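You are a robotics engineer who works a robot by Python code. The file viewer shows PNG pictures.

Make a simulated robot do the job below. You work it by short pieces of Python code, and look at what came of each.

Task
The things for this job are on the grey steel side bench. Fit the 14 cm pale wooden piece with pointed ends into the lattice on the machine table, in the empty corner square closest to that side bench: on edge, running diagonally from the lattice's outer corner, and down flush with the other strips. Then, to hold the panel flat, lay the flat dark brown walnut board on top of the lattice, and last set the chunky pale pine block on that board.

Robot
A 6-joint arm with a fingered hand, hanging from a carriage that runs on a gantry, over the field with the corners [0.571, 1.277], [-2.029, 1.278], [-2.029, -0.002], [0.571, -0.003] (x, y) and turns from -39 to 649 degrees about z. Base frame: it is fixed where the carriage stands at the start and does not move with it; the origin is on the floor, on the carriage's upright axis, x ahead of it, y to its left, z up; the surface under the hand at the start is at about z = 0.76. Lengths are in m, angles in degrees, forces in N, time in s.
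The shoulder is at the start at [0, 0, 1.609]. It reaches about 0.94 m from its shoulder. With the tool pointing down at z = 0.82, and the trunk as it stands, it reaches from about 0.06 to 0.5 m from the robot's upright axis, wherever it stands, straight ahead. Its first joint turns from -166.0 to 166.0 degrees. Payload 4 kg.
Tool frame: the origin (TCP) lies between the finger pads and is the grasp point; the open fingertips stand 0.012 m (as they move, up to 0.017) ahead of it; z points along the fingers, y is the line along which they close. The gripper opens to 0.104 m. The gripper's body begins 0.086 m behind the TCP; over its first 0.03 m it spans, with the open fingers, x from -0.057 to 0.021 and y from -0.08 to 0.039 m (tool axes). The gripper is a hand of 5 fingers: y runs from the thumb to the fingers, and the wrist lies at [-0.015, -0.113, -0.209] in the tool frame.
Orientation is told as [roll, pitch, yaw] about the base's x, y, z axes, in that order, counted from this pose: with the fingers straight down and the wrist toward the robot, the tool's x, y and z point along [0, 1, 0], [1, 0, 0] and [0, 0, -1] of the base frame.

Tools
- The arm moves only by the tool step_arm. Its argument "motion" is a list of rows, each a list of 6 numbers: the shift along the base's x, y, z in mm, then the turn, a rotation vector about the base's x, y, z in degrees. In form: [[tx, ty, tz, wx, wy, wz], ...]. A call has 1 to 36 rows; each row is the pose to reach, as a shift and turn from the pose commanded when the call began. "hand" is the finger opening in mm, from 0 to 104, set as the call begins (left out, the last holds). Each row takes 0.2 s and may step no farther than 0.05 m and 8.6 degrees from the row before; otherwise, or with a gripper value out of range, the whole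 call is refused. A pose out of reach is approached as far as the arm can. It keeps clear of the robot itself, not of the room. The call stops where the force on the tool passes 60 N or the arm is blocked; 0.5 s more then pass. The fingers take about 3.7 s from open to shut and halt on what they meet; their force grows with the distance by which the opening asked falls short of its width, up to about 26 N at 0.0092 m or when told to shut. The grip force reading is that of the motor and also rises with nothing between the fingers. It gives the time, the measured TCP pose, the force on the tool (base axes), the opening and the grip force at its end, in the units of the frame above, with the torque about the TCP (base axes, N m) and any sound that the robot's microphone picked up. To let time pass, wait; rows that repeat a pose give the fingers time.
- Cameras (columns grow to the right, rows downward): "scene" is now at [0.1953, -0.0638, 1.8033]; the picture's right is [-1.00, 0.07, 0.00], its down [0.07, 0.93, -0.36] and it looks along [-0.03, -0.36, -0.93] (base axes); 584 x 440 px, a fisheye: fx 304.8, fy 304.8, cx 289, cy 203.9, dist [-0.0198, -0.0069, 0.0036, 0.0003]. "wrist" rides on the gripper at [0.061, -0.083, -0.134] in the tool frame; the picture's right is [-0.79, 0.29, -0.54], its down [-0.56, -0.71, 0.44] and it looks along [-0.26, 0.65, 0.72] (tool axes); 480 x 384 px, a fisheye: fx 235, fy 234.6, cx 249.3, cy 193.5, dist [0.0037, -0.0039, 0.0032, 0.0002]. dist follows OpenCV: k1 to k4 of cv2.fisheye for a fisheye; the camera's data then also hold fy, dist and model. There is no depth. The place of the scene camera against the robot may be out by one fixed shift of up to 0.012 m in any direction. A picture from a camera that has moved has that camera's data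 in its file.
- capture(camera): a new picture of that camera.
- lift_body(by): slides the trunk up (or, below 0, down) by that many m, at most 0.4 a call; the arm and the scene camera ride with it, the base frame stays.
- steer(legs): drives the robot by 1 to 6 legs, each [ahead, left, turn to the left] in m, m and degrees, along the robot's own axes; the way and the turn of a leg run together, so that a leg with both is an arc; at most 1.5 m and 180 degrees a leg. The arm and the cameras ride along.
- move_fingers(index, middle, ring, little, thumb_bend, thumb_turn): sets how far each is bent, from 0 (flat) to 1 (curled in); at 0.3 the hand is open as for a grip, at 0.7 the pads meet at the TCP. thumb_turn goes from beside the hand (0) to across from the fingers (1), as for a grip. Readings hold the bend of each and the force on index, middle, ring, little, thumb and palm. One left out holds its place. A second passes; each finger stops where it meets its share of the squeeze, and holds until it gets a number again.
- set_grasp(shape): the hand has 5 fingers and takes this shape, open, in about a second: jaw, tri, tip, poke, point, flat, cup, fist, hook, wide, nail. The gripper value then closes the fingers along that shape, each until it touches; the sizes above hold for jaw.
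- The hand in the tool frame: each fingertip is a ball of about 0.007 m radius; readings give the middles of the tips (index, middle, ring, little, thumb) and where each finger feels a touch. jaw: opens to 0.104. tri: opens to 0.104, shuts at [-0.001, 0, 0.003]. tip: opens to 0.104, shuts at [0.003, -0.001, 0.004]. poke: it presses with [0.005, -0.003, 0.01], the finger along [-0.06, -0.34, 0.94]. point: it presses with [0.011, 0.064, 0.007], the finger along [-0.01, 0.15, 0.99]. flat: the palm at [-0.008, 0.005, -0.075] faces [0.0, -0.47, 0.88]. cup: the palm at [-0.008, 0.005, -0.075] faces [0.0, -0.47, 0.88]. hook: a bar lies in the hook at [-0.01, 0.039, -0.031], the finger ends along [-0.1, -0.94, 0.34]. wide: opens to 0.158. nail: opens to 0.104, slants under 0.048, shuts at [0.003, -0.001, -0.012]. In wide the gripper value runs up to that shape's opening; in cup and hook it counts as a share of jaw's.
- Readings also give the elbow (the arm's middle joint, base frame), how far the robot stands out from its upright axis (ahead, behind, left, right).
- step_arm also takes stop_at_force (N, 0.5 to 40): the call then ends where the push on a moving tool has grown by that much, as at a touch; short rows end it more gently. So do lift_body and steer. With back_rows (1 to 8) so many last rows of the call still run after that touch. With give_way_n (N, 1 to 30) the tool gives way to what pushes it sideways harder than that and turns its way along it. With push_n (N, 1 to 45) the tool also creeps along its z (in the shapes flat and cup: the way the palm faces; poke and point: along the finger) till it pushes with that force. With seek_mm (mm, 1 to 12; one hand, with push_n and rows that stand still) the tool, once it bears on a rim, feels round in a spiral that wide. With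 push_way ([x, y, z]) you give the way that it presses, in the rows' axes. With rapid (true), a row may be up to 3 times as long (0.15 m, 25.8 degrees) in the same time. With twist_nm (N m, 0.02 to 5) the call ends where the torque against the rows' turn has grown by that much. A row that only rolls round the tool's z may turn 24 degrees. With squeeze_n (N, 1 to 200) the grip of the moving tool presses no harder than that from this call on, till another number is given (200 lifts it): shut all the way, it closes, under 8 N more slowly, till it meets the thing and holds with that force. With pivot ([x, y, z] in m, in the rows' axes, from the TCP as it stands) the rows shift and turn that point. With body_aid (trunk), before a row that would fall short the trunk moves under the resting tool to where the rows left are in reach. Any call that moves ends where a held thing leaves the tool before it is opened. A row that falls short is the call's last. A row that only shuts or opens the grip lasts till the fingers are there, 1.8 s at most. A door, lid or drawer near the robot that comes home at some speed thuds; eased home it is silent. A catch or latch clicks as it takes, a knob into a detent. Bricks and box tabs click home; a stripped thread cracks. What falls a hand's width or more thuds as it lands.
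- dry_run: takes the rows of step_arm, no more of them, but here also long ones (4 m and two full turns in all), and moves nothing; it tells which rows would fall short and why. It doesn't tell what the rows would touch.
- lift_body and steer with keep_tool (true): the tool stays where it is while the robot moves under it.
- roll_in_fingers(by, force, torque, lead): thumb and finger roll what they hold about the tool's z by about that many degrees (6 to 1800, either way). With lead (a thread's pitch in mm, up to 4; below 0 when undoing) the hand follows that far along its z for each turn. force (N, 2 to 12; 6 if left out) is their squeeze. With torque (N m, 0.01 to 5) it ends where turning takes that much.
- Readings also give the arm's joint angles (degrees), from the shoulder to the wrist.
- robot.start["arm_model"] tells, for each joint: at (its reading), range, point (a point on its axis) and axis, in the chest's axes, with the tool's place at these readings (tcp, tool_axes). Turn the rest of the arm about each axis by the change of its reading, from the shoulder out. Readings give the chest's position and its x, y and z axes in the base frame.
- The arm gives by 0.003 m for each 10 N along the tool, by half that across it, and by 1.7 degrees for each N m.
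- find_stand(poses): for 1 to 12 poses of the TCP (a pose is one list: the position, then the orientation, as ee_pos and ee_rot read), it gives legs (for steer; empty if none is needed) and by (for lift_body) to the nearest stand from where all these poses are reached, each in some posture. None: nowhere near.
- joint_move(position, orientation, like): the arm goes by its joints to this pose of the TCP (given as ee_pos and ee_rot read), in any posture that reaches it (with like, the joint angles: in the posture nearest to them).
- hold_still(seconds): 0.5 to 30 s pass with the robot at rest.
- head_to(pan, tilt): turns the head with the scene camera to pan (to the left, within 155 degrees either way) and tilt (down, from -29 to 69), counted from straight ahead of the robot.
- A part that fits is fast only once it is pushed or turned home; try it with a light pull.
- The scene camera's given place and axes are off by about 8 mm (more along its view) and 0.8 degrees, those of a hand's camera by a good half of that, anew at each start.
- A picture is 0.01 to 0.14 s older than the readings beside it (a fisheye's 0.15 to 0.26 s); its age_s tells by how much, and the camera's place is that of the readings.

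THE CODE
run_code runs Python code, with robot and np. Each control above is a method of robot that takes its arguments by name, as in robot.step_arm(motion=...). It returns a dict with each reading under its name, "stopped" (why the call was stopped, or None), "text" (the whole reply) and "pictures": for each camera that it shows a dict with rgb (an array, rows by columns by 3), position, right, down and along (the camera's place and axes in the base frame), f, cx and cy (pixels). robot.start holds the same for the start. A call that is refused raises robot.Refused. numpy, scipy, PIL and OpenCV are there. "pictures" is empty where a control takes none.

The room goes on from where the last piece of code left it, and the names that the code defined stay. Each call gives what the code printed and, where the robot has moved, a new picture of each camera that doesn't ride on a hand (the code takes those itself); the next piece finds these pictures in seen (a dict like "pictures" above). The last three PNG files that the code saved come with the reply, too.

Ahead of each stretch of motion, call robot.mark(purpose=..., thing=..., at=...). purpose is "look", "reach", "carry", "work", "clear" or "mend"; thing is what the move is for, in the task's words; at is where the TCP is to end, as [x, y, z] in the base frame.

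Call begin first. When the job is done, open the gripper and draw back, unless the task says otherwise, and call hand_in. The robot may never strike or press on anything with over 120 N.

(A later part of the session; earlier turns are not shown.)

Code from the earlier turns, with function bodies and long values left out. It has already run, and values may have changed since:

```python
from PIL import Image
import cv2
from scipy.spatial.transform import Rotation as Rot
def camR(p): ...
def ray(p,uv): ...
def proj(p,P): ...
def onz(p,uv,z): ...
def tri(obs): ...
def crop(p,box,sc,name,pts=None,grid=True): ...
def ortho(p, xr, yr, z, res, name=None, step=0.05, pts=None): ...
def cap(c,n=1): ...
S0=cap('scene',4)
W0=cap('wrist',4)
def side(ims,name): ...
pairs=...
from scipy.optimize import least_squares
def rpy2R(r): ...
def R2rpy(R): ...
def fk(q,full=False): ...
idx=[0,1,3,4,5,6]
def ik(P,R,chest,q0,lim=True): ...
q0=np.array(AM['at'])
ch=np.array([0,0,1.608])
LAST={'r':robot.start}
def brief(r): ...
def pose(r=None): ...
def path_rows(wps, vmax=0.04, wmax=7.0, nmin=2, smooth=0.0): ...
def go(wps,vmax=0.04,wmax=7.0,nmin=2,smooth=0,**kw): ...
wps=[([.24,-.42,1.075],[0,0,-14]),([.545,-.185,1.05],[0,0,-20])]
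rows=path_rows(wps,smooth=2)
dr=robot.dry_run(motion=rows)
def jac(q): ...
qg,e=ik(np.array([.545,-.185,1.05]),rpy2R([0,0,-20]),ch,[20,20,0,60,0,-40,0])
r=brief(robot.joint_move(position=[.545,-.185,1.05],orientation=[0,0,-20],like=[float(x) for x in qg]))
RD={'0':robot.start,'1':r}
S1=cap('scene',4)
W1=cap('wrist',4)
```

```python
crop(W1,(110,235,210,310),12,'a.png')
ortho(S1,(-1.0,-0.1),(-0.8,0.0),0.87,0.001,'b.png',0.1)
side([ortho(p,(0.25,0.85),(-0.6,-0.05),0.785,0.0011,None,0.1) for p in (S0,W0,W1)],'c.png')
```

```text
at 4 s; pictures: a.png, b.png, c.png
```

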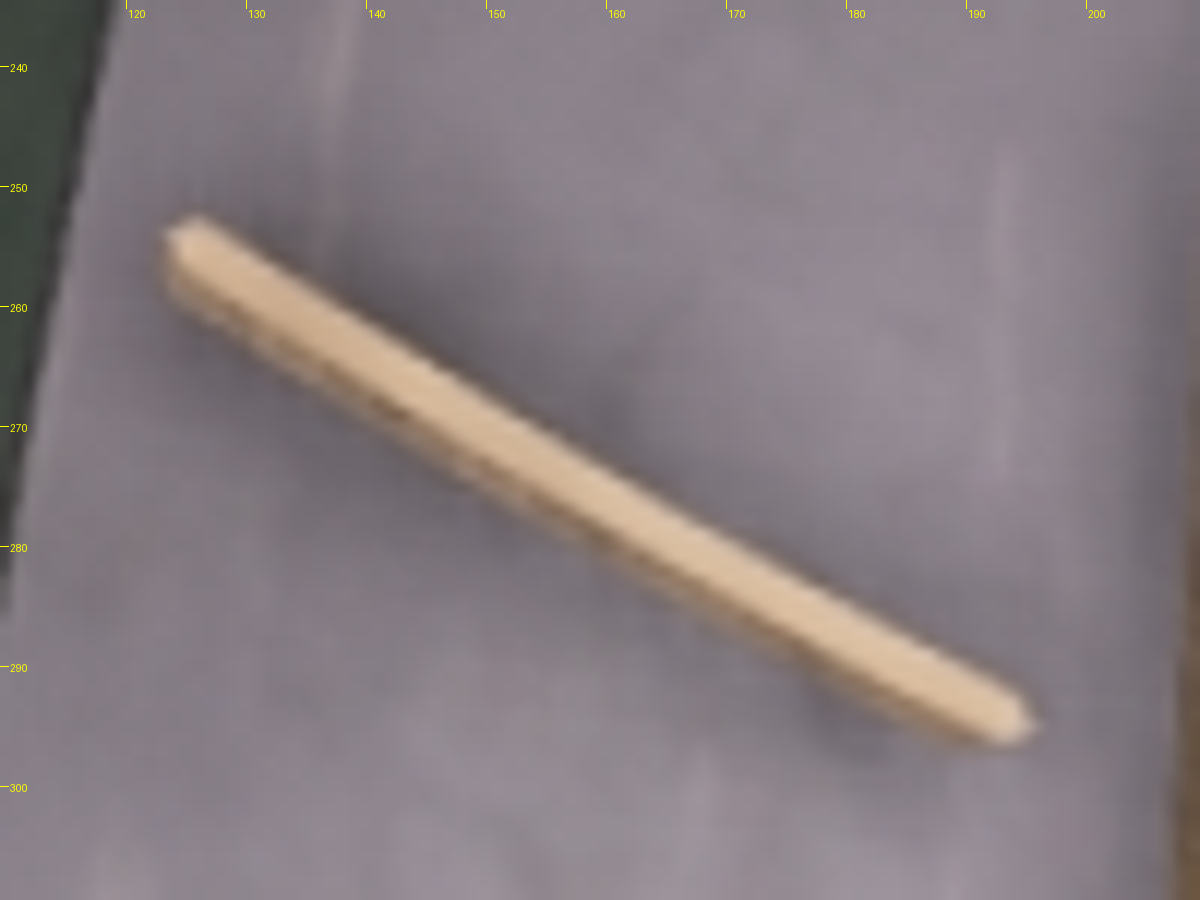

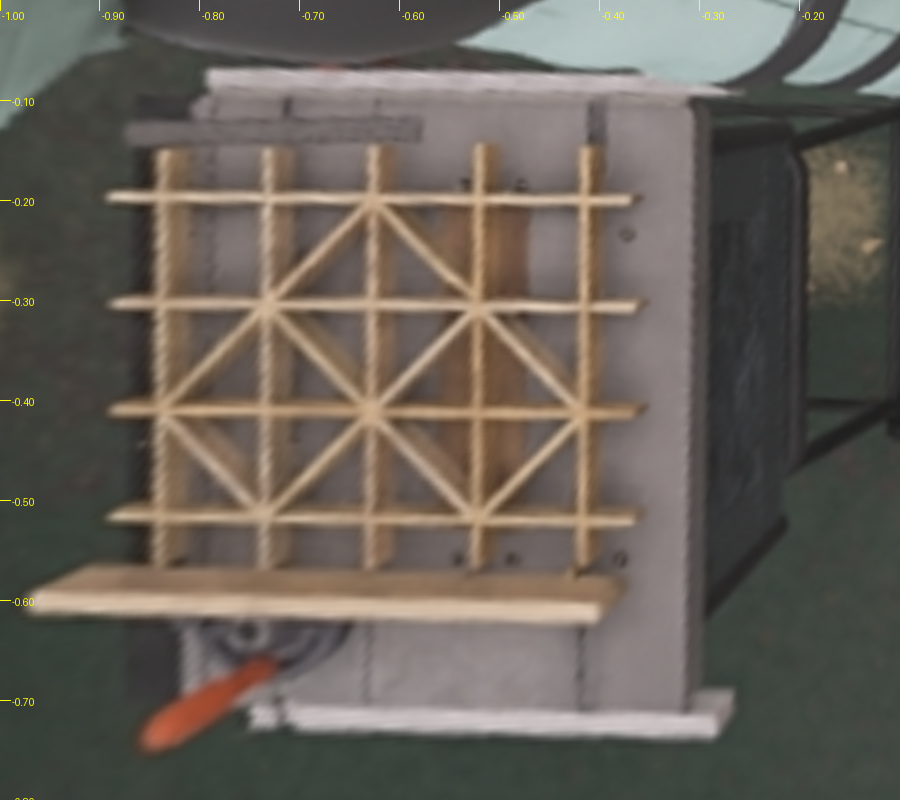

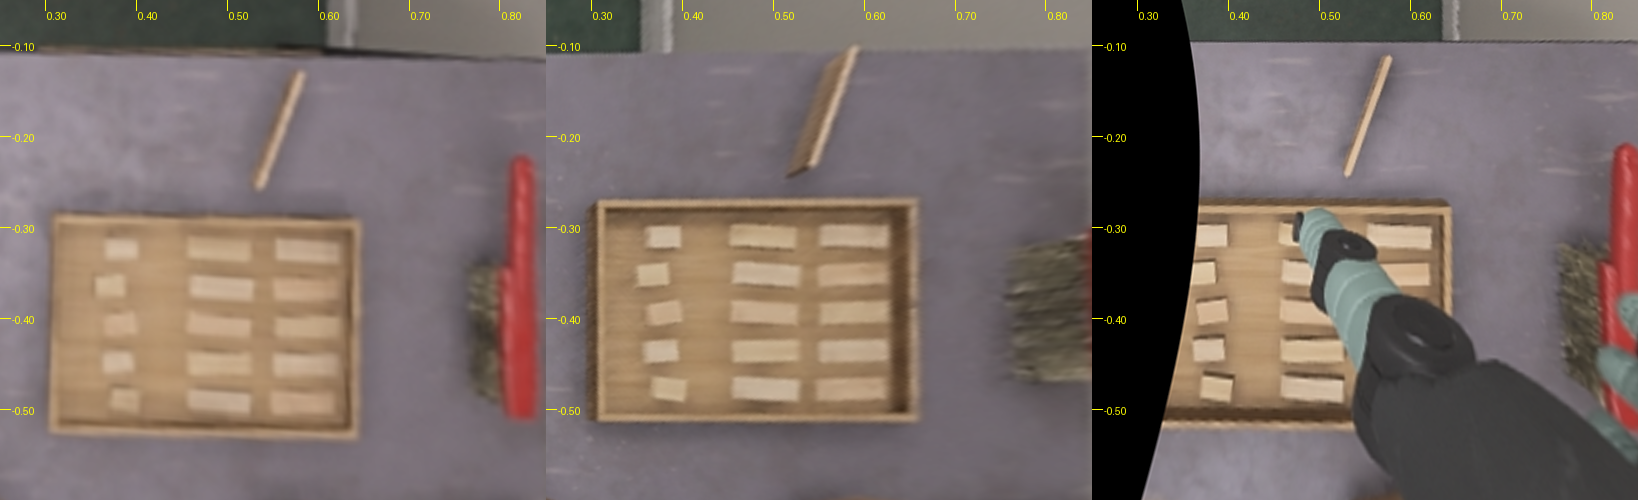

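```python
A,ea=tri([(W0,(128.2,60.3)),(W1,(122.8,254.0))]);B,eb=tri([(W0,(149.5,87)),(W1,(196.2,295.0))])
print(A,ea,B,eb,np.linalg.norm(A-B),(A+B)/2,np.degrees(np.arctan2(*(A-B)[[1,0]])))
for z in (0.77,0.775,0.78,0.785): print(z,onz(W0,[(147.6,93.0)],z))
```

```text
[ 0.5739 -0.1092  0.7979] [array([-0.3,  0. ]), array([ 0.4, -0.2])] [ 0.528  -0.2403  0.7971] [array([ 0.3, -0. ]), array([-0.5,  0.3])] 0.138884071663819 [ 0.551  -0.1747  0.7975] 70.68266033673238
0.77 [[ 0.5315 -0.2384  0.77  ]]
0.775 [[ 0.526 -0.241  0.775]]
0.78 [[ 0.5205 -0.2437  0.78  ]]
0.785 [[ 0.515  -0.2463  0.785 ]]
at 4 s; pictures: none, as the robot has not moved
```

```python
robot.mark(purpose='reach',thing='14 cm pale wooden piece with pointed ends',at=[.551,-.175,.794])
r=brief(robot.set_grasp(shape='tri')); print(r['fingertips'],r['bend'])
r=brief(robot.lift_body(by=-0.16)); RD['2']=r
W2=cap('wrist',4);S2=cap('scene',4)
crop(W2,(0,0,480,384),3,'a.png',pts=proj(W2,[A,B]))
```

```text
stopped None | t 4.7 | ee_pos [0.5458, -0.1842, 1.0503] | ee_rot [0.1, 0.1, -20.0] | force [-0.4, 0.7, -0.5] | wrist_torque [0.0, 0.01, -0.01] | width 0.1037 | grip_force 0.0 | finger forces [0.0, 0.1, 0.0, 0.1, 0.0, 0.0] | joint angles [20.4, 15.5, 0.0, 81.7, -0.5, -60.4, 0.0] | robot x, y, heading [0.0014, -0.0012, -0.2] | chest position [0.0004, 0.0002, 1.6081] | 
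[[0.011, 0.0589, 0.0033], [-0.0105, 0.0592, 0.0034], [-0.026, -0.0075, -0.0526], [-0.0423, -0.0102, -0.0568], [-0.0006, -0.0589, 0.0016]] [0.3, 0.3, 0.94, 0.92, 0.3, 0.98]
stopped None | t 7.2 | ee_pos [0.5451, -0.1852, 0.8911] | ee_rot [0.1, 0.1, -20.0] | force [-0.9, 0.3, -0.4] | wrist_torque [0.0, 0.05, 0.02] | width 0.1037 | grip_force 0.1 | finger forces [0.0, 0.0, 0.1, 0.0, 0.0, 0.0] | joint angles [20.4, 15.4, 0.0, 81.8, -0.6, -60.5, 0.1] | robot x, y, heading [0.0014, -0.0012, -0.2] | chest position [0.0009, 0.0, 1.4492] |
at 7 s; pictures: scene, a.png
```

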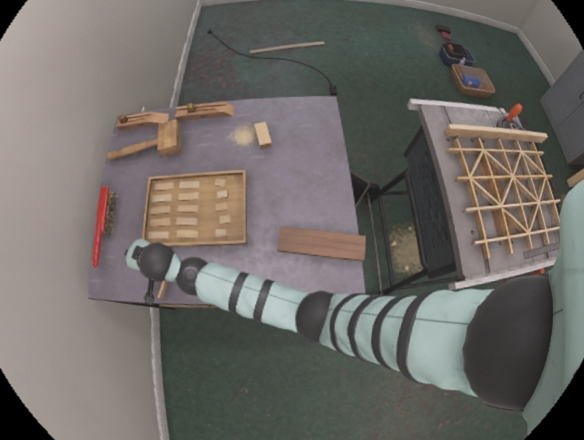

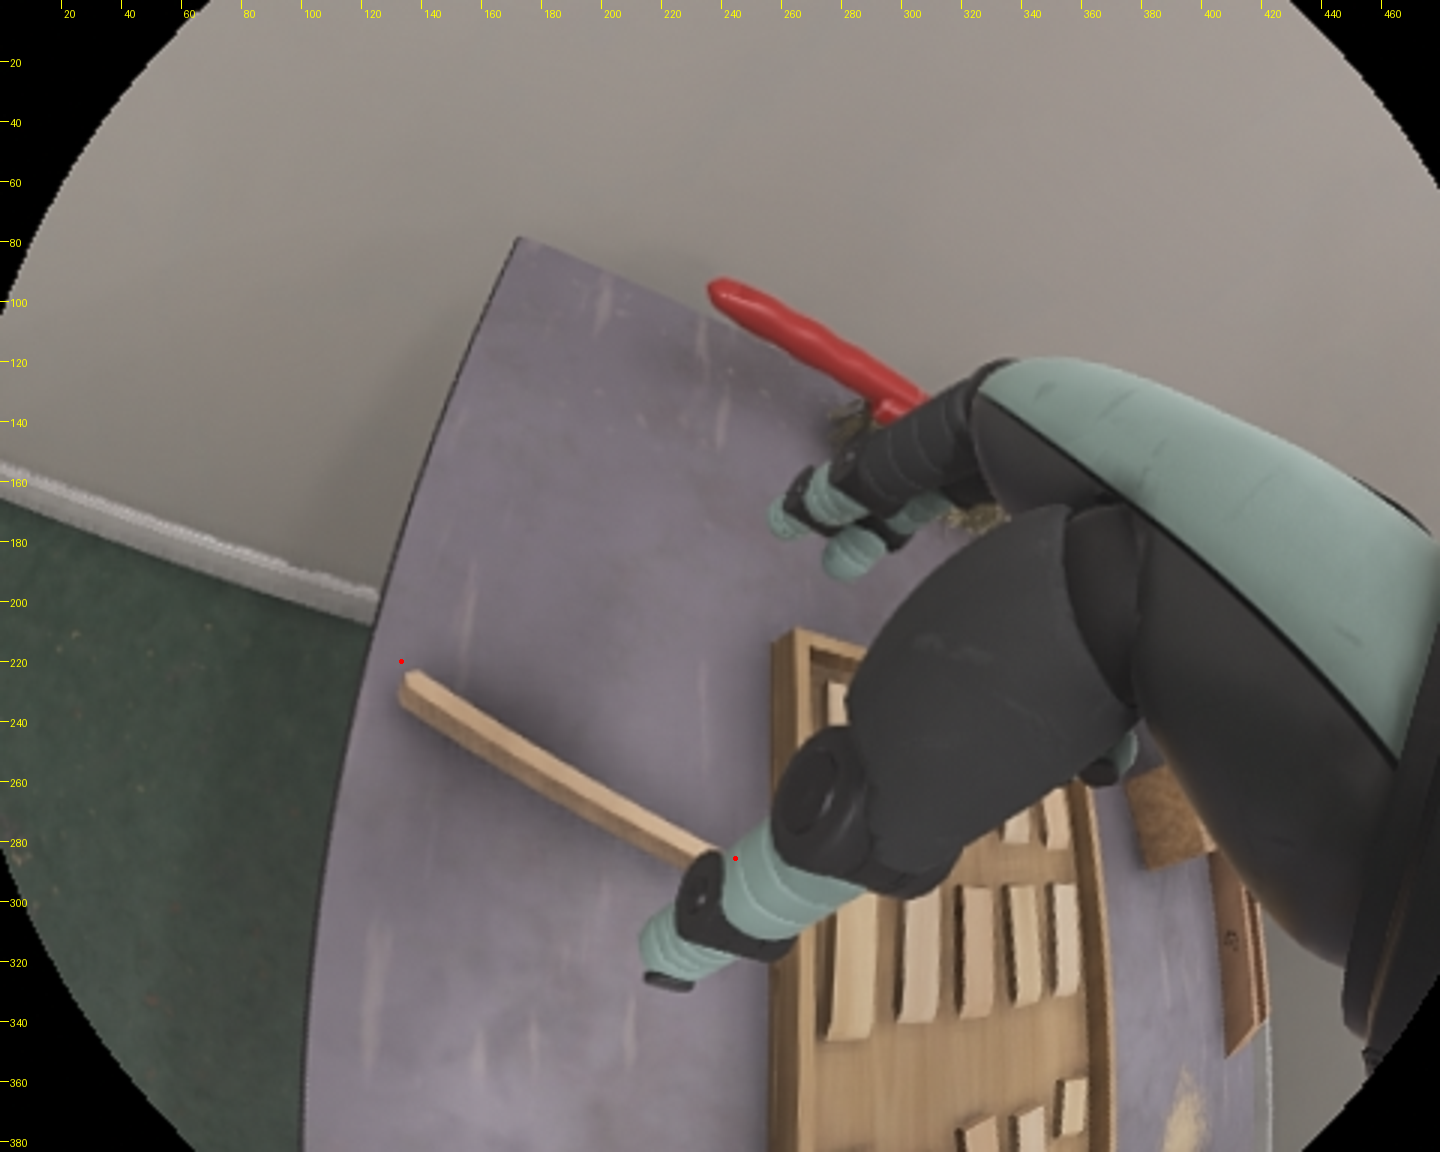

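```python
def orth_gray(p,c,half,z,res):
    xs=np.arange(-half,half+res/2,res);X,Y=np.meshgrid(c[0]+xs,c[1]+xs)
    uv=proj(p,np.stack([X.ravel(),Y.ravel(),np.full(X.size,z)],1)).astype(np.float32)
    g=np.log(p['rgb'].astype(np.float32).mean(2)+5)
    im=cv2.remap(g,uv[:,0].reshape(X.shape),uv[:,1].reshape(X.shape),cv2.INTER_CUBIC)
    return cv2.GaussianBlur(im,(0,0),0.0012/res)-cv2.GaussianBlur(im,(0,0),0.008/res)
def match(pa,pb,c,z,half=0.022,srch=0.02,res=0.0005):
    T=orth_gray(pa,c,half+.01,z,res);m=int(.01/res);T=T[m:-m,m:-m]
    I=orth_gray(pb,c,half+srch,z,res)
    M=cv2.matchTemplate(I,T,cv2.TM_CCOEFF_NORMED);_,mx,_,(i,j)=cv2.minMaxLoc(M)
    if not(0<i<M.shape[1]-1 and 0<j<M.shape[0]-1): return None,0
    dx=(M[j,i-1]-M[j,i+1])/(2*(M[j,i-1]-2*mx+M[j,i+1]));dy=(M[j-1,i]-M[j+1,i])/(2*(M[j-1,i]-2*mx+M[j+1,i]))
    return np.array([i+dx-(M.shape[1]-1)/2,j+dy-(M.shape[0]-1)/2])*res,mx
def hp(p,z):
    g=orth_gray(p,(0.45,-0.45),0.42,z,0.0016)[::-1]; return Image.fromarray(np.clip(128+g*2000,0,255).astype(np.uint8)).convert('RGB')
side([hp(W0,.773),hp(W1,.773),hp(W2,.773)],'a.png')
side([hp(S0,.773),hp(S2,.773)],'b.png')
Pt,Rt=pose(RD['2']);ft=np.array(RD['2']['fingertips'])@Rt.T+Pt
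side([crop(W2,(245,145,305,205),10,None,pts=proj(W2,ft)),crop(W2,(200,280,260,340),10,None,pts=proj(W2,ft)),crop(W2,(120,210,160,250),12,None)],'c.png')
print(proj(W2,ft))
```

```text
[[256.6439 177.6729]
 [275.3638 191.4537]
 [331.2692 242.2746]
 [355.8264 253.9445]
 [218.2802 317.3146]]
at 7 s; pictures: a.png, b.png, c.png
```

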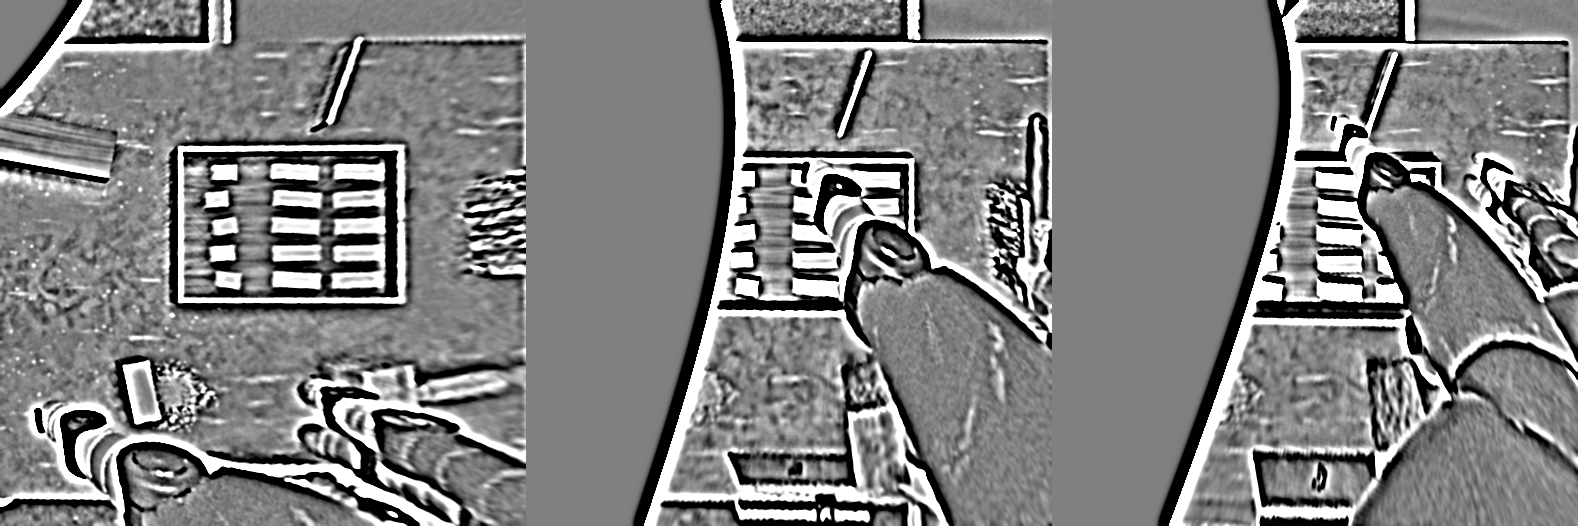

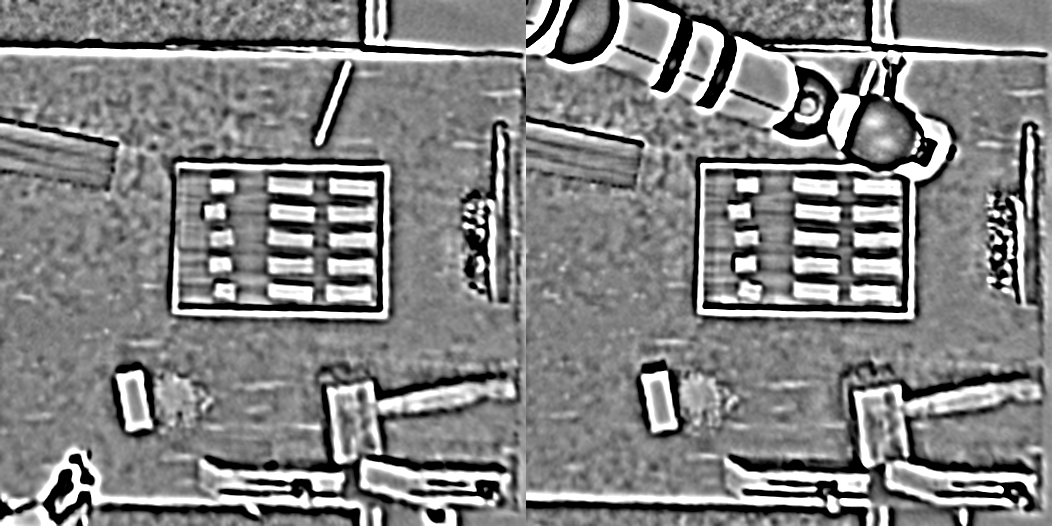

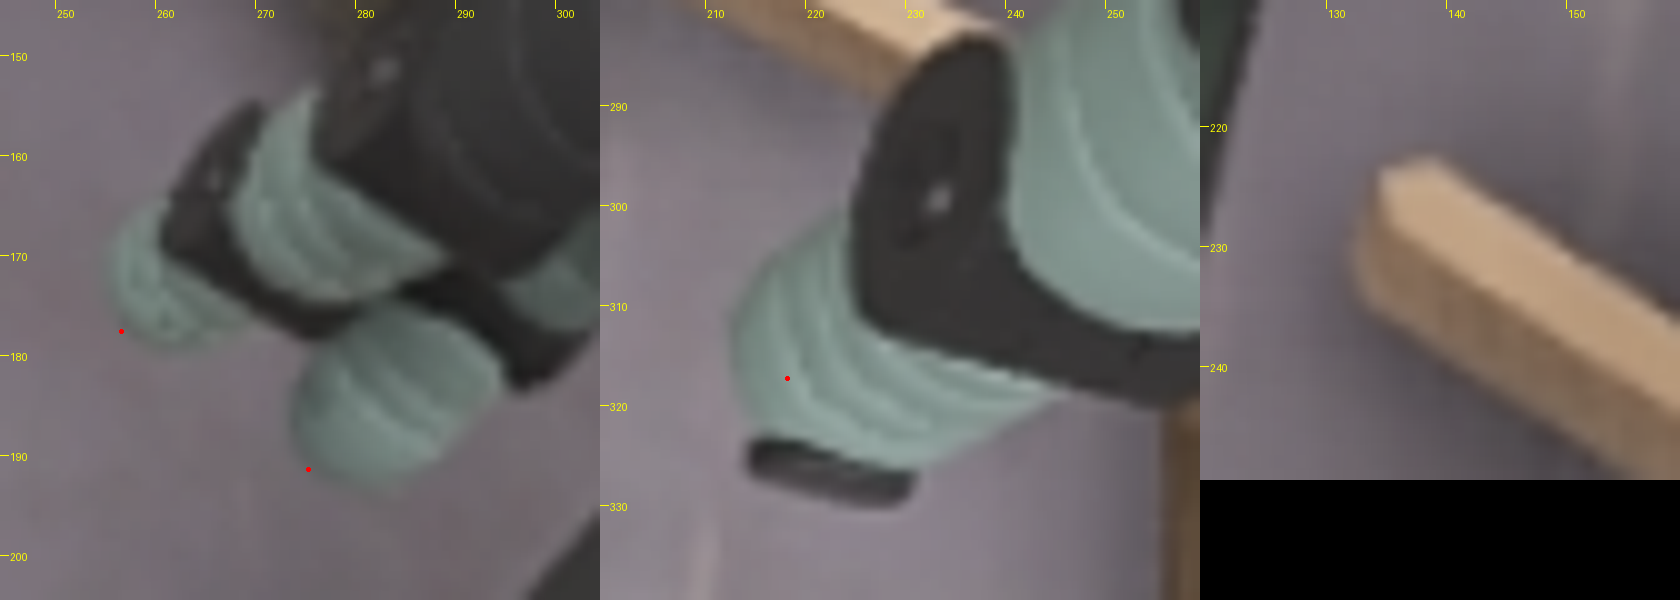

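```python
V={'W0':W0,'W1':W1,'W2':W2,'S0':S0,'S2':S2}
tracks=[]  # (name, plane flag, {view:uv})
def auto(ref,others,cs,z,flag,half=0.022,thr=0.55,srch=0.02):
    for c in cs:
        o={ref:proj(V[ref],[c[0],c[1],z])[0]};info=[]
        for k in others:
            d,m=match(V[ref],V[k],c,z,half,srch if k[0]=='W' else 0.03)
            info.append((k,None if d is None else np.round(d*1000,1).tolist(),round(m,2)))
            if m>thr: o[k]=proj(V[k],[c[0]+d[0],c[1]+d[1],z])[0]
        print(np.round(c,3),info)
        if len(o)>1: tracks.append((str(c),flag,o))
auto('W1',['W2','W0'],[(0.45,-0.135),(0.49,-0.135),(0.45,-0.18),(0.485,-0.165),(0.64,-0.135),(0.62,-0.18),(0.66,-0.2),(0.70,-0.14),(0.72,-0.2),(0.79,-0.15),(0.79,-0.22),(0.74,-0.23)],0.773,1)
auto('W1',['W2','W0','S0','S2'],[(0.385,-0.48),(0.378,-0.435),(0.38,-0.395),(0.47,-0.48),(0.47,-0.435),(0.52,-0.48)],0.785,0,half=0.022,thr=0.7)
auto('W0',['S0','S2'],[(0.38,-0.31),(0.37,-0.35),(0.54,-0.31),(0.54,-0.39)],0.785,0,half=0.022,thr=0.7)
auto('W0',['S0','S2'],[(0.1,-0.42),(0.1,-0.55),(0.2,-0.5),(0.25,-0.18),(0.43,-0.17),(0.44,-0.66)],0.773,1,half=0.04,thr=0.5)
auto('W0',['W1','W2'],[(0.44,-0.63),(0.46,-0.68),(0.46,-0.6)],0.773,1,half=0.03,thr=0.5)
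```

```text
[ 0.45  -0.135] [('W2', [0.8999999761581421, -1.0], 0.86), ('W0', [-1.100000023841858, -1.100000023841858], 0.76)]
[ 0.49  -0.135] [('W2', [-2.299999952316284, -1.0], 0.98), ('W0', [-0.4000000059604645, -0.30000001192092896], 0.73)]
[ 0.45 -0.18] [('W2', [1.0, -0.800000011920929], 0.72), ('W0', None, 0)]
[ 0.485 -0.165] [('W2', [-2.4000000953674316, -0.5], 0.97), ('W0', [-1.2999999523162842, 13.699999809265137], 0.35)]
[ 0.64  -0.135] [('W2', [-4.300000190734863, -1.2000000476837158], 0.94), ('W0', [3.0, 1.2999999523162842], 0.84)]
[ 0.62 -0.18] [('W2', [-3.5, -0.699999988079071], 0.79), ('W0', [4.800000190734863, -0.8999999761581421], 0.6)]
[ 0.66 -0.2 ] [('W2', [-4.099999904632568, -0.20000000298023224], 0.87), ('W0', [2.700000047683716, 1.5], 0.84)]
[ 0.7  -0.14] [('W2', [-5.0, -1.100000023841858], 0.96), ('W0', [3.5, 1.600000023841858], 0.81)]
[ 0.72 -0.2 ] [('W2', [-4.599999904632568, -0.30000001192092896], 0.86), ('W0', [4.0, 0.800000011920929], 0.73)]
[ 0.79 -0.15] [('W2', [-6.0, -1.0], 0.95), ('W0', [5.199999809265137, 2.5], 0.78)]
[ 0.79 -0.22] [('W2', [-5.300000190734863, -0.4000000059604645], 0.97), ('W0', [5.199999809265137, 2.9000000953674316], 0.89)]
[ 0.74 -0.23] [('W2', [-4.699999809265137, -0.30000001192092896], 0.97), ('W0', [4.900000095367432, 1.7999999523162842], 0.85)]
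[ 0.385 -0.48 ] [('W2', [4.099999904632568, 1.7000000476837158], 0.58), ('W0', [-1.5, 0.4000000059604645], 0.75), ('S0', [0.20000000298023224, -12.300000190734863], 0.8), ('S2', [-1.600000023841858, -10.399999618530273], 0.7)]
[ 0.378 -0.435] [('W2', None, 0), ('W0', [-1.100000023841858, -0.4000000059604645], 0.74), ('S0', [1.100000023841858, -12.600000381469727], 0.72), ('S2', [2.0999999046325684, 29.200000762939453], 0.76)]
[ 0.38  -0.395] [('W2', None, 0), ('W0', [5.0, -0.5], 0.35), ('S0', [20.299999237060547, 21.600000381469727], 0.49), ('S2', [18.100000381469727, 22.5], 0.47)]
[ 0.47 -0.48] [('W2', [-2.4000000953674316, 2.4000000953674316], 0.87), ('W0', [-4.0, 1.2999999523162842], 0.79), ('S0', [-2.200000047683716, 27.700000762939453], 0.85), ('S2', [-3.5, -10.5], 0.89)]
[ 0.47  -0.435] [('W2', [-2.299999952316284, 2.200000047683716], 0.92), ('W0', [-3.4000000953674316, 0.6000000238418579], 0.75), ('S0', [-1.399999976158142, -13.300000190734863], 0.85), ('S2', [21.700000762939453, -12.699999809265137], 0.82)]
[ 0.52 -0.48] [('W2', [-2.5999999046325684, 1.5], 0.81), ('W0', [-8.399999618530273, 1.600000023841858], 0.74), ('S0', [-12.300000190734863, 28.600000381469727], 0.72), ('S2', None, 0)]
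[ 0.38 -0.31] [('S0', [2.9000000953674316, -14.199999809265137], 0.85), ('S2', [1.399999976158142, -12.399999618530273], 0.85)]
[ 0.37 -0.35] [('S0', [15.899999618530273, 28.0], 0.86), ('S2', [1.100000023841858, -12.100000381469727], 0.88)]
[ 0.54 -0.31] [('S0', [0.8999999761581421, -15.300000190734863], 0.83), ('S2', [-1.399999976158142, -14.899999618530273], 0.85)]
[ 0.54 -0.39] [('S0', [0.800000011920929, 25.899999618530273], 0.88), ('S2', [-1.7999999523162842, 26.700000762939453], 0.87)]
[ 0.1  -0.42] [('S0', [6.199999809265137, -6.199999809265137], 0.79), ('S2', [4.900000095367432, -4.400000095367432], 0.74)]
[ 0.1  -0.55] [('S0', [5.5, -7.900000095367432], 0.42), ('S2', [4.099999904632568, -6.300000190734863], 0.31)]
[ 0.2 -0.5] [('S0', [3.5, -7.5], 0.5), ('S2', [2.0, -5.699999809265137], 0.4)]
[ 0.25 -0.18] [('S0', [-10.0, -21.399999618530273], 0.17), ('S2', [27.5, 22.799999237060547], 0.25)]
[ 0.43 -0.17] [('S0', [6.0, -13.800000190734863], 0.47), ('S2', [12.300000190734863, -25.299999237060547], 0.22)]
[ 0.44 -0.66] [('S0', [-2.4000000953674316, -10.300000190734863], 0.92), ('S2', [-4.199999809265137, -9.100000381469727], 0.94)]
[ 0.44 -0.63] [('W1', [0.5, 0.30000001192092896], 0.67), ('W2', [-1.7000000476837158, 1.7000000476837158], 0.77)]
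[ 0.46 -0.68] [('W1', [0.699999988079071, -0.5], 0.5), ('W2', [-3.0999999046325684, 0.30000001192092896], 0.65)]
[ 0.46 -0.6 ] [('W1', [5.400000095367432, 0.4000000059604645], 0.4), ('W2', [-0.5, 1.7999999523162842], 0.51)]
at 7 s; pictures: none, as the robot has not moved
```

```python
T=[]
for n,f,o in tracks:
    ref=list(o)[0];z=0.773 if f else 0.785
    P=onz(V[ref],o[ref],z)[0];o2={}
    for k,uv in o.items():
        d=onz(V[k],uv,z)[0]-P
        if k[0]=='S' and (abs(d[1]+.011)>.008 or abs(d[0])>.008): continue
        if k[0]=='W' and (uv[1]>362 or np.linalg.norm(d)>.008): continue
        o2[k]=uv
    if len(o2)>1: T.append((n,f,o2))
T+= [('A',0,{'W0':(128.2,60.3),'W1':(122.8,254.0),'W2':(134.3,223.7),'S0':(176.1,301.5)}),('B',0,{'W0':(149.5,87),'W1':(196.2,295.0),'S0':(188.5,264)})]
for k in ('bl1','bl2','bl3','bl4','bd1','bd2'): T.append((k,0,{'S0':pairs[k][0],'W0':pairs[k][1]}))
FT=[('W2',ft[0],(262.8,172.0)),('W2',ft[1],(281.2,186.2)),('W2',ft[4],(223.6,313.5))]
def corr(p,x):
    q=dict(p);R=camR(p);q['position']=p['position']+R@x[:3];R2=R@Rot.from_rotvec(x[3:6]).as_matrix()
    q['right'],q['down'],q['along']=R2.T
    if len(x)>6: q['f']=p['f']*(1+x[6]);q['fy']=p['fy']*(1+x[6])
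    return q
def BA(T,V,FT,ftsig=1.0,fs=0.002):
    names=list(V);nv=len(names)
    X0=np.array([tri([(V[k],uv) for k,uv in o.items()])[0] for n,f,o in T])
    def cams(x):
        return {k:corr(corr(V[k],x[:7] if k[0]=='W' else x[7:14]),x[15+6*i:21+6*i]) for i,k in enumerate(names)}
    ob={k:([j for j,t in enumerate(T) if k in t[2]],np.array([t[2][k] for t in T if k in t[2]])) for k in names}
    pl=[j for j,t in enumerate(T) if t[1]==1]
    def res(x):
        C=cams(x);X=x[15+6*nv:].reshape(-1,3)
        r=[((proj(C[k],X[ob[k][0]])-ob[k][1])/0.35).ravel() for k in names if len(ob[k][0])]
        r.append((X[pl,2]-x[14])/0.0001)
        r+= [x[:3]/.004,x[3:6]/np.radians(.5),[x[6]/fs],x[7:10]/.008,x[10:13]/np.radians(.8),[x[13]/fs]]
        r.append((x[15:15+6*nv].reshape(-1,6)/np.r_[[.0004]*3,[np.radians(.06)]*3]).ravel())
        for k,P,uv in FT: r.append((proj(corr(V[k],x[:7]),P)[0]-uv)/ftsig)
        return np.concatenate(r)
    x0=np.r_[np.zeros(14),0.773,np.zeros(6*nv),X0.ravel()]
    s=least_squares(res,x0,loss='soft_l1',f_scale=2,x_scale=0.001)
    cov=np.linalg.inv(s.jac.T@s.jac);sd=np.sqrt(np.diag(cov));x=s.x
    print('rms',np.sqrt(np.mean(s.fun**2)),'\nW',x[:3]*1000,np.degrees(x[3:6]),x[6],'sd',sd[:3]*1000,np.degrees(sd[3:6]),'\nS',x[7:10]*1000,np.degrees(x[10:13]),x[13],'\nz',x[14],sd[14])
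    return x[:7],x[7:14],x[14],{t[0]:X for t,X in zip(T,x[15+6*nv:].reshape(-1,3))}
for fsig in (100,1.0):
    xw,xs,zb,PX=BA(T,V,FT,fsig)
    print([np.round(proj(corr(V[k],xw),P)[0]-uv,1) for k,P,uv in FT])
    A,B=PX['A'],PX['B'];print(A,B,np.linalg.norm(A-B),(A+B)/2,np.degrees(np.arctan2(*(A-B)[[1,0]])))
    for k in ('bl1','bl2','bl3','bl4','bd1','bd2'): print(k,PX[k])
```

```text
rms 0.5940923350821387 
W [-1.5762  1.0231  0.622 ] [-0.5482 -0.4294  0.144 ] 0.0015579171810008792 sd [3.7134 3.7249 3.5961] [0.1397 0.1286 0.1348] 
S [  4.7907   3.5174 -11.44  ] [-0.4081  0.2563 -0.7366] -0.000667080541847211 
z 0.7643514667219827 0.004061605205469897
[array([-2.6,  2.1]), array([-2.2,  1.8]), array([-1.,  1.])]
[ 0.5709 -0.1077  0.789 ] [ 0.5241 -0.2402  0.789 ] 0.14044745283558976 [ 0.5475 -0.174   0.789 ] 70.5618568163915
bl1 [ 0.2491 -0.5976  0.79  ]
bl2 [ 0.209  -0.6055  0.7917]
bl3 [ 0.225  -0.6922  0.7976]
bl4 [ 0.2655 -0.6853  0.7948]
bd1 [ 0.2065 -0.2463  0.7846]
bd2 [ 0.1934 -0.3187  0.7819]
rms 0.6008837051581576 
W [-2.8899  2.7594  2.3871] [-0.5387 -0.4603  0.109 ] 0.0016475872596406684 sd [0.5895 0.7176 1.3606] [0.1299 0.115  0.1085] 
S [ 5.0795  4.0594 -9.0318] [-0.4158  0.267  -0.773 ] -0.0005671770209864685 
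z 0.7614748233886737 0.0014662284848748462
[array([-0.8,  0. ]), array([-0.4, -0.1]), array([0.8, 0.1])]
[ 0.5702 -0.1078  0.7861] [ 0.5236 -0.2403  0.7861] 0.1404575318764434 [ 0.5469 -0.1741  0.7861] 70.5966127909952
bl1 [ 0.2487 -0.5979  0.7872]
bl2 [ 0.2086 -0.6058  0.7889]
bl3 [ 0.2246 -0.6925  0.7948]
bl4 [ 0.2652 -0.6856  0.792 ]
bd1 [ 0.2059 -0.2465  0.7817]
bd2 [ 0.1929 -0.319   0.779 ]
at 7 s; pictures: none, as the robot has not moved
```

```python
r=go([([.5469,-.1741,.812],[0,0,-19.4])],nmin=9,hand=30); RD['3']=r; print(r['fingertips'])
W3=cap('wrist',4)
r3=robot.capture(camera='wrist'); print(r3.keys())
Pt,Rt=pose(r);ft3=np.array(r['fingertips'])@Rt.T+Pt
crop(W3,(150,150,370,330),6,'a.png',pts=proj(corr(W3,xw),np.vstack([[A,B,A-[0,0,.0246]],ft3])))
```

```text
stopped None | t 9.5 | ee_pos [0.5469, -0.1736, 0.8101] | ee_rot [0.1, -0.2, -19.4] | force [0.1, 0.1, -0.3] | wrist_torque [0.0, 0.0, 0.04] | width 0.0292 | grip_force 0.1 | finger forces [0.0, 0.1, 0.0, 0.1, 0.0, 0.0] | joint angles [19.1, 16.4, 0.0, 66.1, 0.1, -45.3, 0.2] | robot x, y, heading [0.0014, -0.0012, -0.2] | chest position [0.0008, 0.0, 1.4492] | joints allow a turn about the tool's z of [60.0, -50.0] | 
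[[0.0081, 0.0221, 0.0043], [-0.0106, 0.0218, 0.0043], [-0.0252, -0.0074, -0.055], [-0.0409, -0.0097, -0.0619], [-0.0001, -0.0232, 0.0029]]
dict_keys(['stopped', 'text', 'taken', 'pictures'])
at 10 s; pictures: scene, a.png
```

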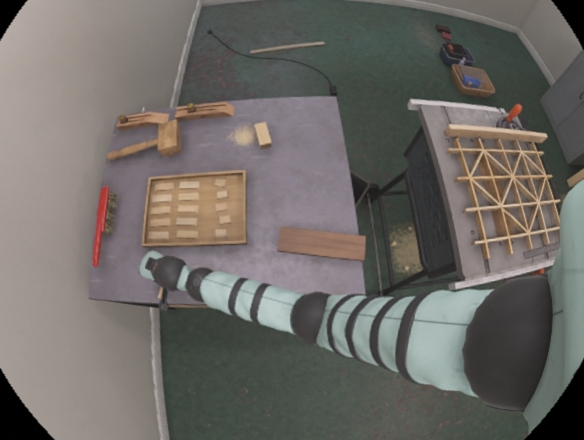

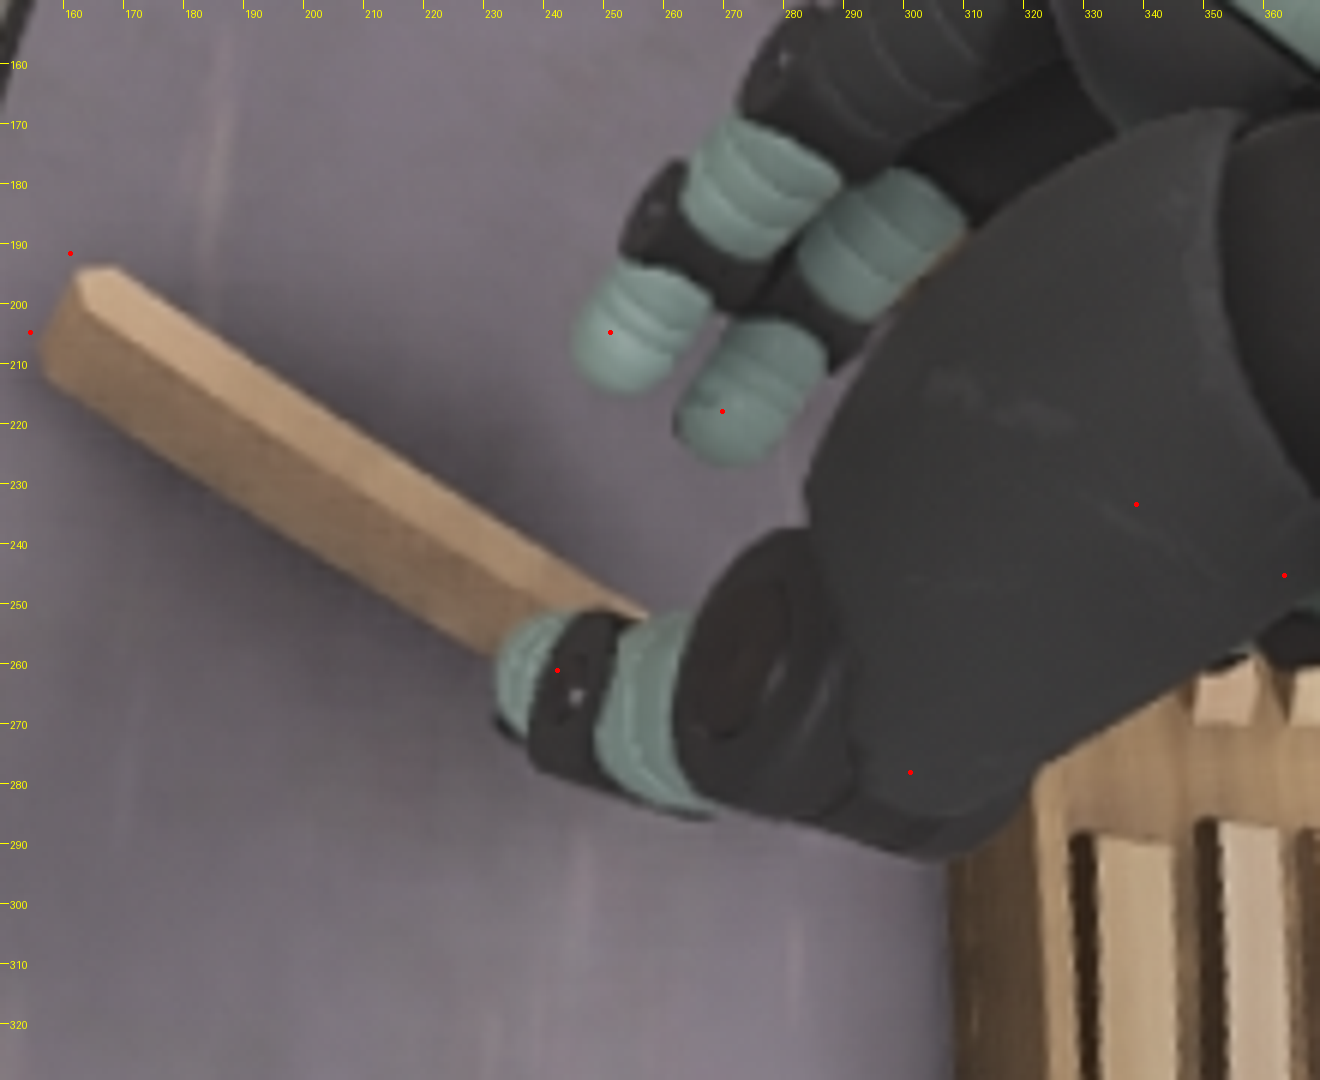

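```python
for k,p in (('0',W0),('1',W1),('2',W2),('3',W3)):
    Pt,Rt=pose(RD[k]);print(Rt.T@(p['position']-Pt),np.degrees(Rot.from_matrix(Rt.T@camR(p)).as_rotvec()))
    pf,rf=fk(RD[k]['joint angles']);print('  fk',pf+RD[k]['chest position']-Pt,R2rpy(rf)-RD[k]['ee_rot'])
V['W3']=W3
def extend(newk,ref,T,PX,half=0.018,thr=0.7,srch=0.01):
    x=xw
    for n,f,o in T:
        if ref in o and f==1:
            a=corr(V[ref],x);b=corr(V[newk],x);P=onz(a,o[ref],PX[n][2])[0]
            uv=proj(b,P)[0]
            if not(20<uv[1]<350): continue
            d,m=match(a,b,P,P[2],half,srch)
            print(n,d if d is None else d*1000,round(m,2))
            if m>thr: o[newk]=proj(b,P+[d[0],d[1],0])[0]
extend('W3','W2',T,PX)
[t for t in T if t[0]=='A'][0][2]['W3']=(162.0,194.4)
FT+= [('W3',ft3[0],(253.2,206.6)),('W3',ft3[1],(271.2,218.8)),('W3',ft3[4],(242.4,262.0))]
xw,xs,zb,PX=BA(T,V,FT,1.0)
print([np.round(proj(corr(V[k],xw),P)[0]-uv,1) for k,P,uv in FT])
A,B=PX['A'],PX['B'];print(A,B,np.linalg.norm(A-B),(A+B)/2,np.degrees(np.arctan2(*(A-B)[[1,0]])))
print(onz(corr(W3,xw),(162.0,194.4),A[2]))
```

```text
[ 0.0611 -0.0841 -0.1342] [-34.8393  47.511  140.8047]
  fk [ 0.0016  0.0001 -0.0016] [ 0.1258 -0.0057  0.1447]
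[ 0.0603 -0.0843 -0.1342] [-35.1366  47.1654 140.7428]
  fk [-0.0009 -0.0001 -0.0016] [-0.1488  0.2116  0.1026]
[ 0.0608 -0.084  -0.1333] [-35.2102  47.2294 140.5856]
  fk [ 0.0001  0.0007 -0.0008] [-0.1148  0.2118  0.1209]
[ 0.0598 -0.0853 -0.1337] [-34.9839  47.3683 140.7386]
  fk [0.     0.0001 0.0007] [0.0076 0.0116 0.046 ]
(0.49, -0.135) [-1.1801  0.4113] 0.95
(0.485, -0.165) [-0.9814  0.7442] 0.94
(0.64, -0.135) [-1.5105  0.5923] 0.94
(0.62, -0.18) [-0.9219  1.2046] 0.64
(0.66, -0.2) [-1.0997  4.277 ] 0.26
(0.7, -0.14) [-1.9888  0.6301] 0.96
(0.72, -0.2) [-1.9768  0.8572] 0.9
(0.79, -0.15) [-2.0507  0.6958] 0.94
(0.79, -0.22) [-2.4869  1.2929] 0.96
(0.74, -0.23) [-2.3543  1.0878] 0.97
(0.44, -0.63) [-1.137   4.5847] 0.95
(0.46, -0.68) [-6.4658  6.2809] 0.29
(0.46, -0.6) [-1.048   4.7138] 0.82
rms 0.6242765506171088 
W [-3.2429  2.166   2.0901] [-0.5815 -0.4773  0.0663] 0.0020076766514475655 sd [0.4482 0.5909 1.3284] [0.1209 0.0899 0.1021] 
S [ 5.512   4.8221 -8.5535] [-0.3949  0.2527 -0.7722] -0.0005514832189165842 
z 0.761063106001809 0.0012610323628524532
[array([-0.4,  0.6]), array([0.1, 0.4]), array([1.4, 0.6]), array([-1.4, -1.1]), array([-0.8, -0.2]), array([ 0.5, -0.3])]
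[ 0.5698 -0.1077  0.786 ] [ 0.5232 -0.2401  0.7859] 0.14028777476449403 [ 0.5465 -0.1739  0.7859] 70.6014455442413
[[ 0.5686 -0.1083  0.786 ]]
at 10 s; pictures: none, as the robot has not moved
```

```python
robot.mark(purpose='reach',thing='14 cm pale wooden piece with pointed ends',at=[.5465,-.1739,.780])
r=go([([.5465,-.1739,.780],[0,0,-19.4])],nmin=4)
r=brief(robot.step_arm(motion=[[0]*6],hand=0,squeeze_n=16)); RD['4']=r; print(r['text'])
W4=cap('wrist',4)
crop(W4,(150,150,370,330),6,'a.png',pts=proj(corr(W4,xw),np.vstack([[A,B,A-[0,0,.0246]]])))
```

```text
stopped None | t 10.8 | ee_pos [0.545, -0.175, 0.781] | ee_rot [0.0, 0.4, -19.4] | force [-0.6, -0.6, -0.2] | wrist_torque [0.01, -0.01, -0.03] | width 0.0292 | grip_force 0.0 | finger forces [0.1, 0.0, 0.0, 0.0, 0.0, 0.1] | joint angles [19.1, 18.5, 0.0, 57.6, 0.3, -39.4, 0.0] | robot x, y, heading [0.0014, -0.0012, -0.2] | chest position [0.0008, 0.0, 1.4492] | joints allow a turn about the tool's z of [50.0, -40.0] | 
stopped None | t 12.7 | ee_pos [0.545, -0.1751, 0.7811] | ee_rot [0.0, 0.4, -19.4] | force [-0.1, 0.0, 0.1] | wrist_torque [0.02, -0.01, 0.02] | width 0.0035 | grip_force 16.1 | finger forces [8.5, 6.7, 0.0, 0.0, 15.1, 0.0] | joint angles [19.1, 18.4, 0.0, 57.6, 0.2, -39.4, 0.0] | robot x, y, heading [0.0014, -0.0012, -0.2] | chest position [0.0009, 0.0, 1.4492] | mean force [0.13, 0.05, 0.1] | touch [[0.0059, 0.0049, 0.003], [-0.0096, 0.0037, 0.0033], None, None, [0.0002, -0.0029, 0.0035]] | joints allow a turn about the tool's z of [50.0, -40.0] | 
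t: 12.7
ee_pos: [0.545, -0.1751, 0.7811]
ee_rot: [0.0, 0.4, -19.4]
force: [-0.1, 0.0, 0.1]
mean force: [0.13, 0.05, 0.1]
wrist_torque: [0.02, -0.01, 0.02]
width: 0.0035
grip_force: 16.1
shape: tri
bend: [0.69, 0.7, 0.99, 1.0, 0.69, 1.0]
finger forces: [8.5, 6.7, 0.0, 0.0, 15.1, 0.0]
fingertips: [[0.0059, 0.0089, 0.0043], [-0.0098, 0.008, 0.0025], [-0.0259, -0.0068, -0.0613], [-0.0422, -0.0099, -0.0672], [-0.0003, -0.0081, 0.0025]]
touch: [[0.0059, 0.0049, 0.003], [-0.0096, 0.0037, 0.0033], -, -, [0.0002, -0.0029, 0.0035]]
joint angles: [19.1, 18.4, 0.0, 57.6, 0.2, -39.4, 0.0]
elbow: [0.1452, -0.0501, 1.1047]
joints allow a turn about the tool's z of: [50.0, -40.0]
trunk travel left (down, up): [-0.399, 0.199]
robot x, y, heading: [0.0014, -0.0012, -0.2]
stands out: [0.592, 0.094, 0.094, 0.24]
chest position: [0.0009, 0.0, 1.4492]
chest axes: [[1.0, 0.0, 0.0], [0.0, 1.0, 0.0], [0.0, 0.0, 1.0]]
head pan, tilt: [-94.2, 68.8]
at 13 s; pictures: scene, a.png
```

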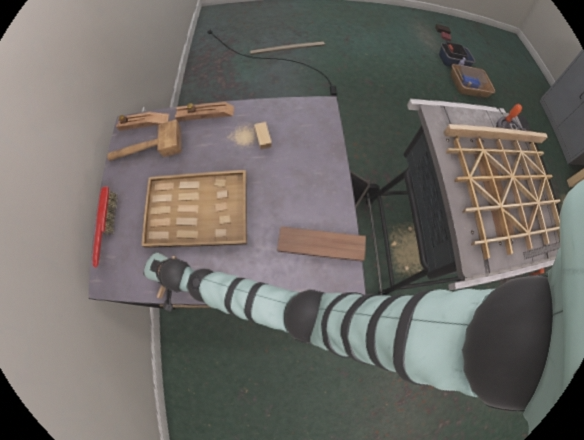

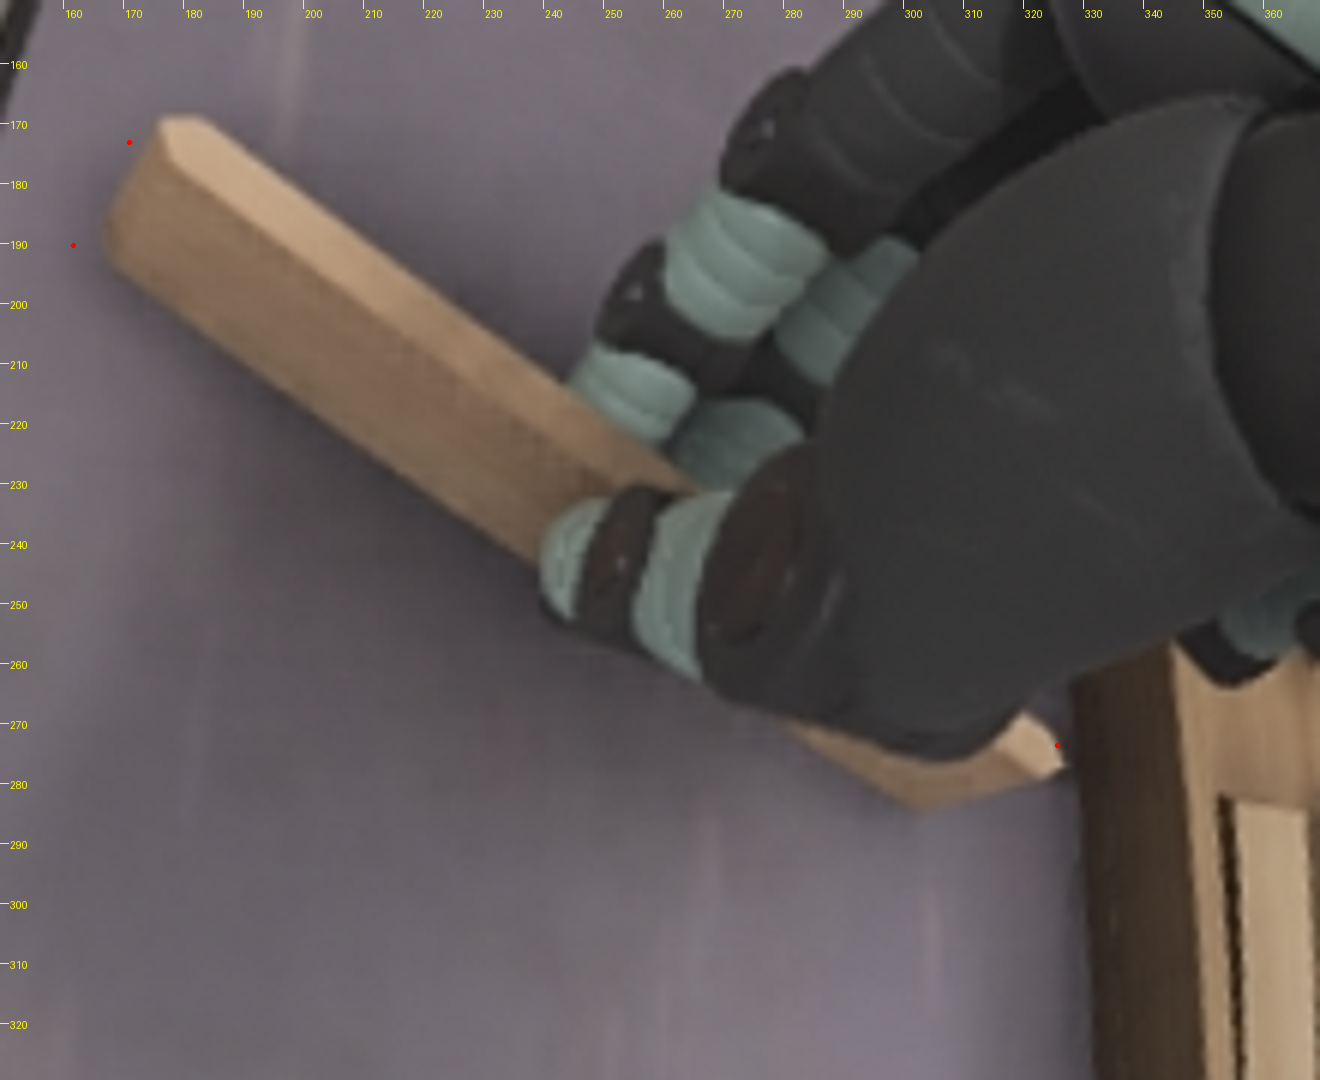

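```python
from scipy.ndimage import map_coordinates
C4=corr(W4,xw)
Pt,Rt=pose(RD['4'])
e=onz(C4,[(176.0,169.2),(327.3,277.0)],0.786);print(e,np.linalg.norm(e[0]-e[1]),(e-Pt)@Rt, np.degrees(np.arctan2(*(e[0]-e[1])[[1,0]])))
side([ortho(corr(p,xs),(-0.95,-0.25),(-0.7,-0.05),0.87,0.001,None,0.1) for p in (S1,S2)],'a.png')
side([crop(W4,(160,160,205,205),16,None),crop(W4,(290,255,335,300),16,None)],'b.png')
for cx in (-0.6,-0.7,-0.8,-0.9):
    for z in (0.97,0.86):
        print(cx,z,*ik(np.array([-.465,-.245,z]),rpy2R([0,0,-42]),np.array([cx,0,1.449]),[40,0,0,90,0,-60,0]))
```

```text
[[ 0.5739 -0.1102  0.786 ]
 [ 0.5205 -0.2416  0.786 ]] 0.14179143102319483 [[ 0.0708  0.0057 -0.0049]
 [-0.0708 -0.001  -0.0049]] 67.88418714072584
-0.6 0.97 [ 52.074  -13.7549   0.     137.882   84.     -95.8457 -92.4062] 0.05551320675433034
-0.6 0.86 [ 99.1056 -23.2221   0.     116.8536 -61.3792 -54.8521   5.292 ] 9.088284269936358e-15
-0.7 0.97 [ 31.848   -7.3149   0.     131.5402  84.     -83.605  -75.7032] 0.030624984787694036
-0.7 0.86 [ 58.0214 -20.2626   0.     114.4372 -17.7441 -56.9845   2.1087] 1.6186338288494204e-10
-0.8 0.97 [ 23.6428  -1.5258   0.     121.0499  61.3672 -77.5199 -45.939 ] 3.263674209972585e-10
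-0.8 0.86 [ 34.582   -9.4981   0.     105.6283   8.7006 -59.0585  -1.5373] 7.203322298223631e-11
-0.9 0.97 [ 17.6664  10.9294   0.     105.3901  61.0044 -73.5209 -40.1111] 1.3977371366499511e-11
-0.9 0.86 [ 23.7347   3.9355   0.      91.4726  20.9137 -58.0853  -3.2014] 3.750118821328572e-12
at 13 s; pictures: a.png, b.png
```

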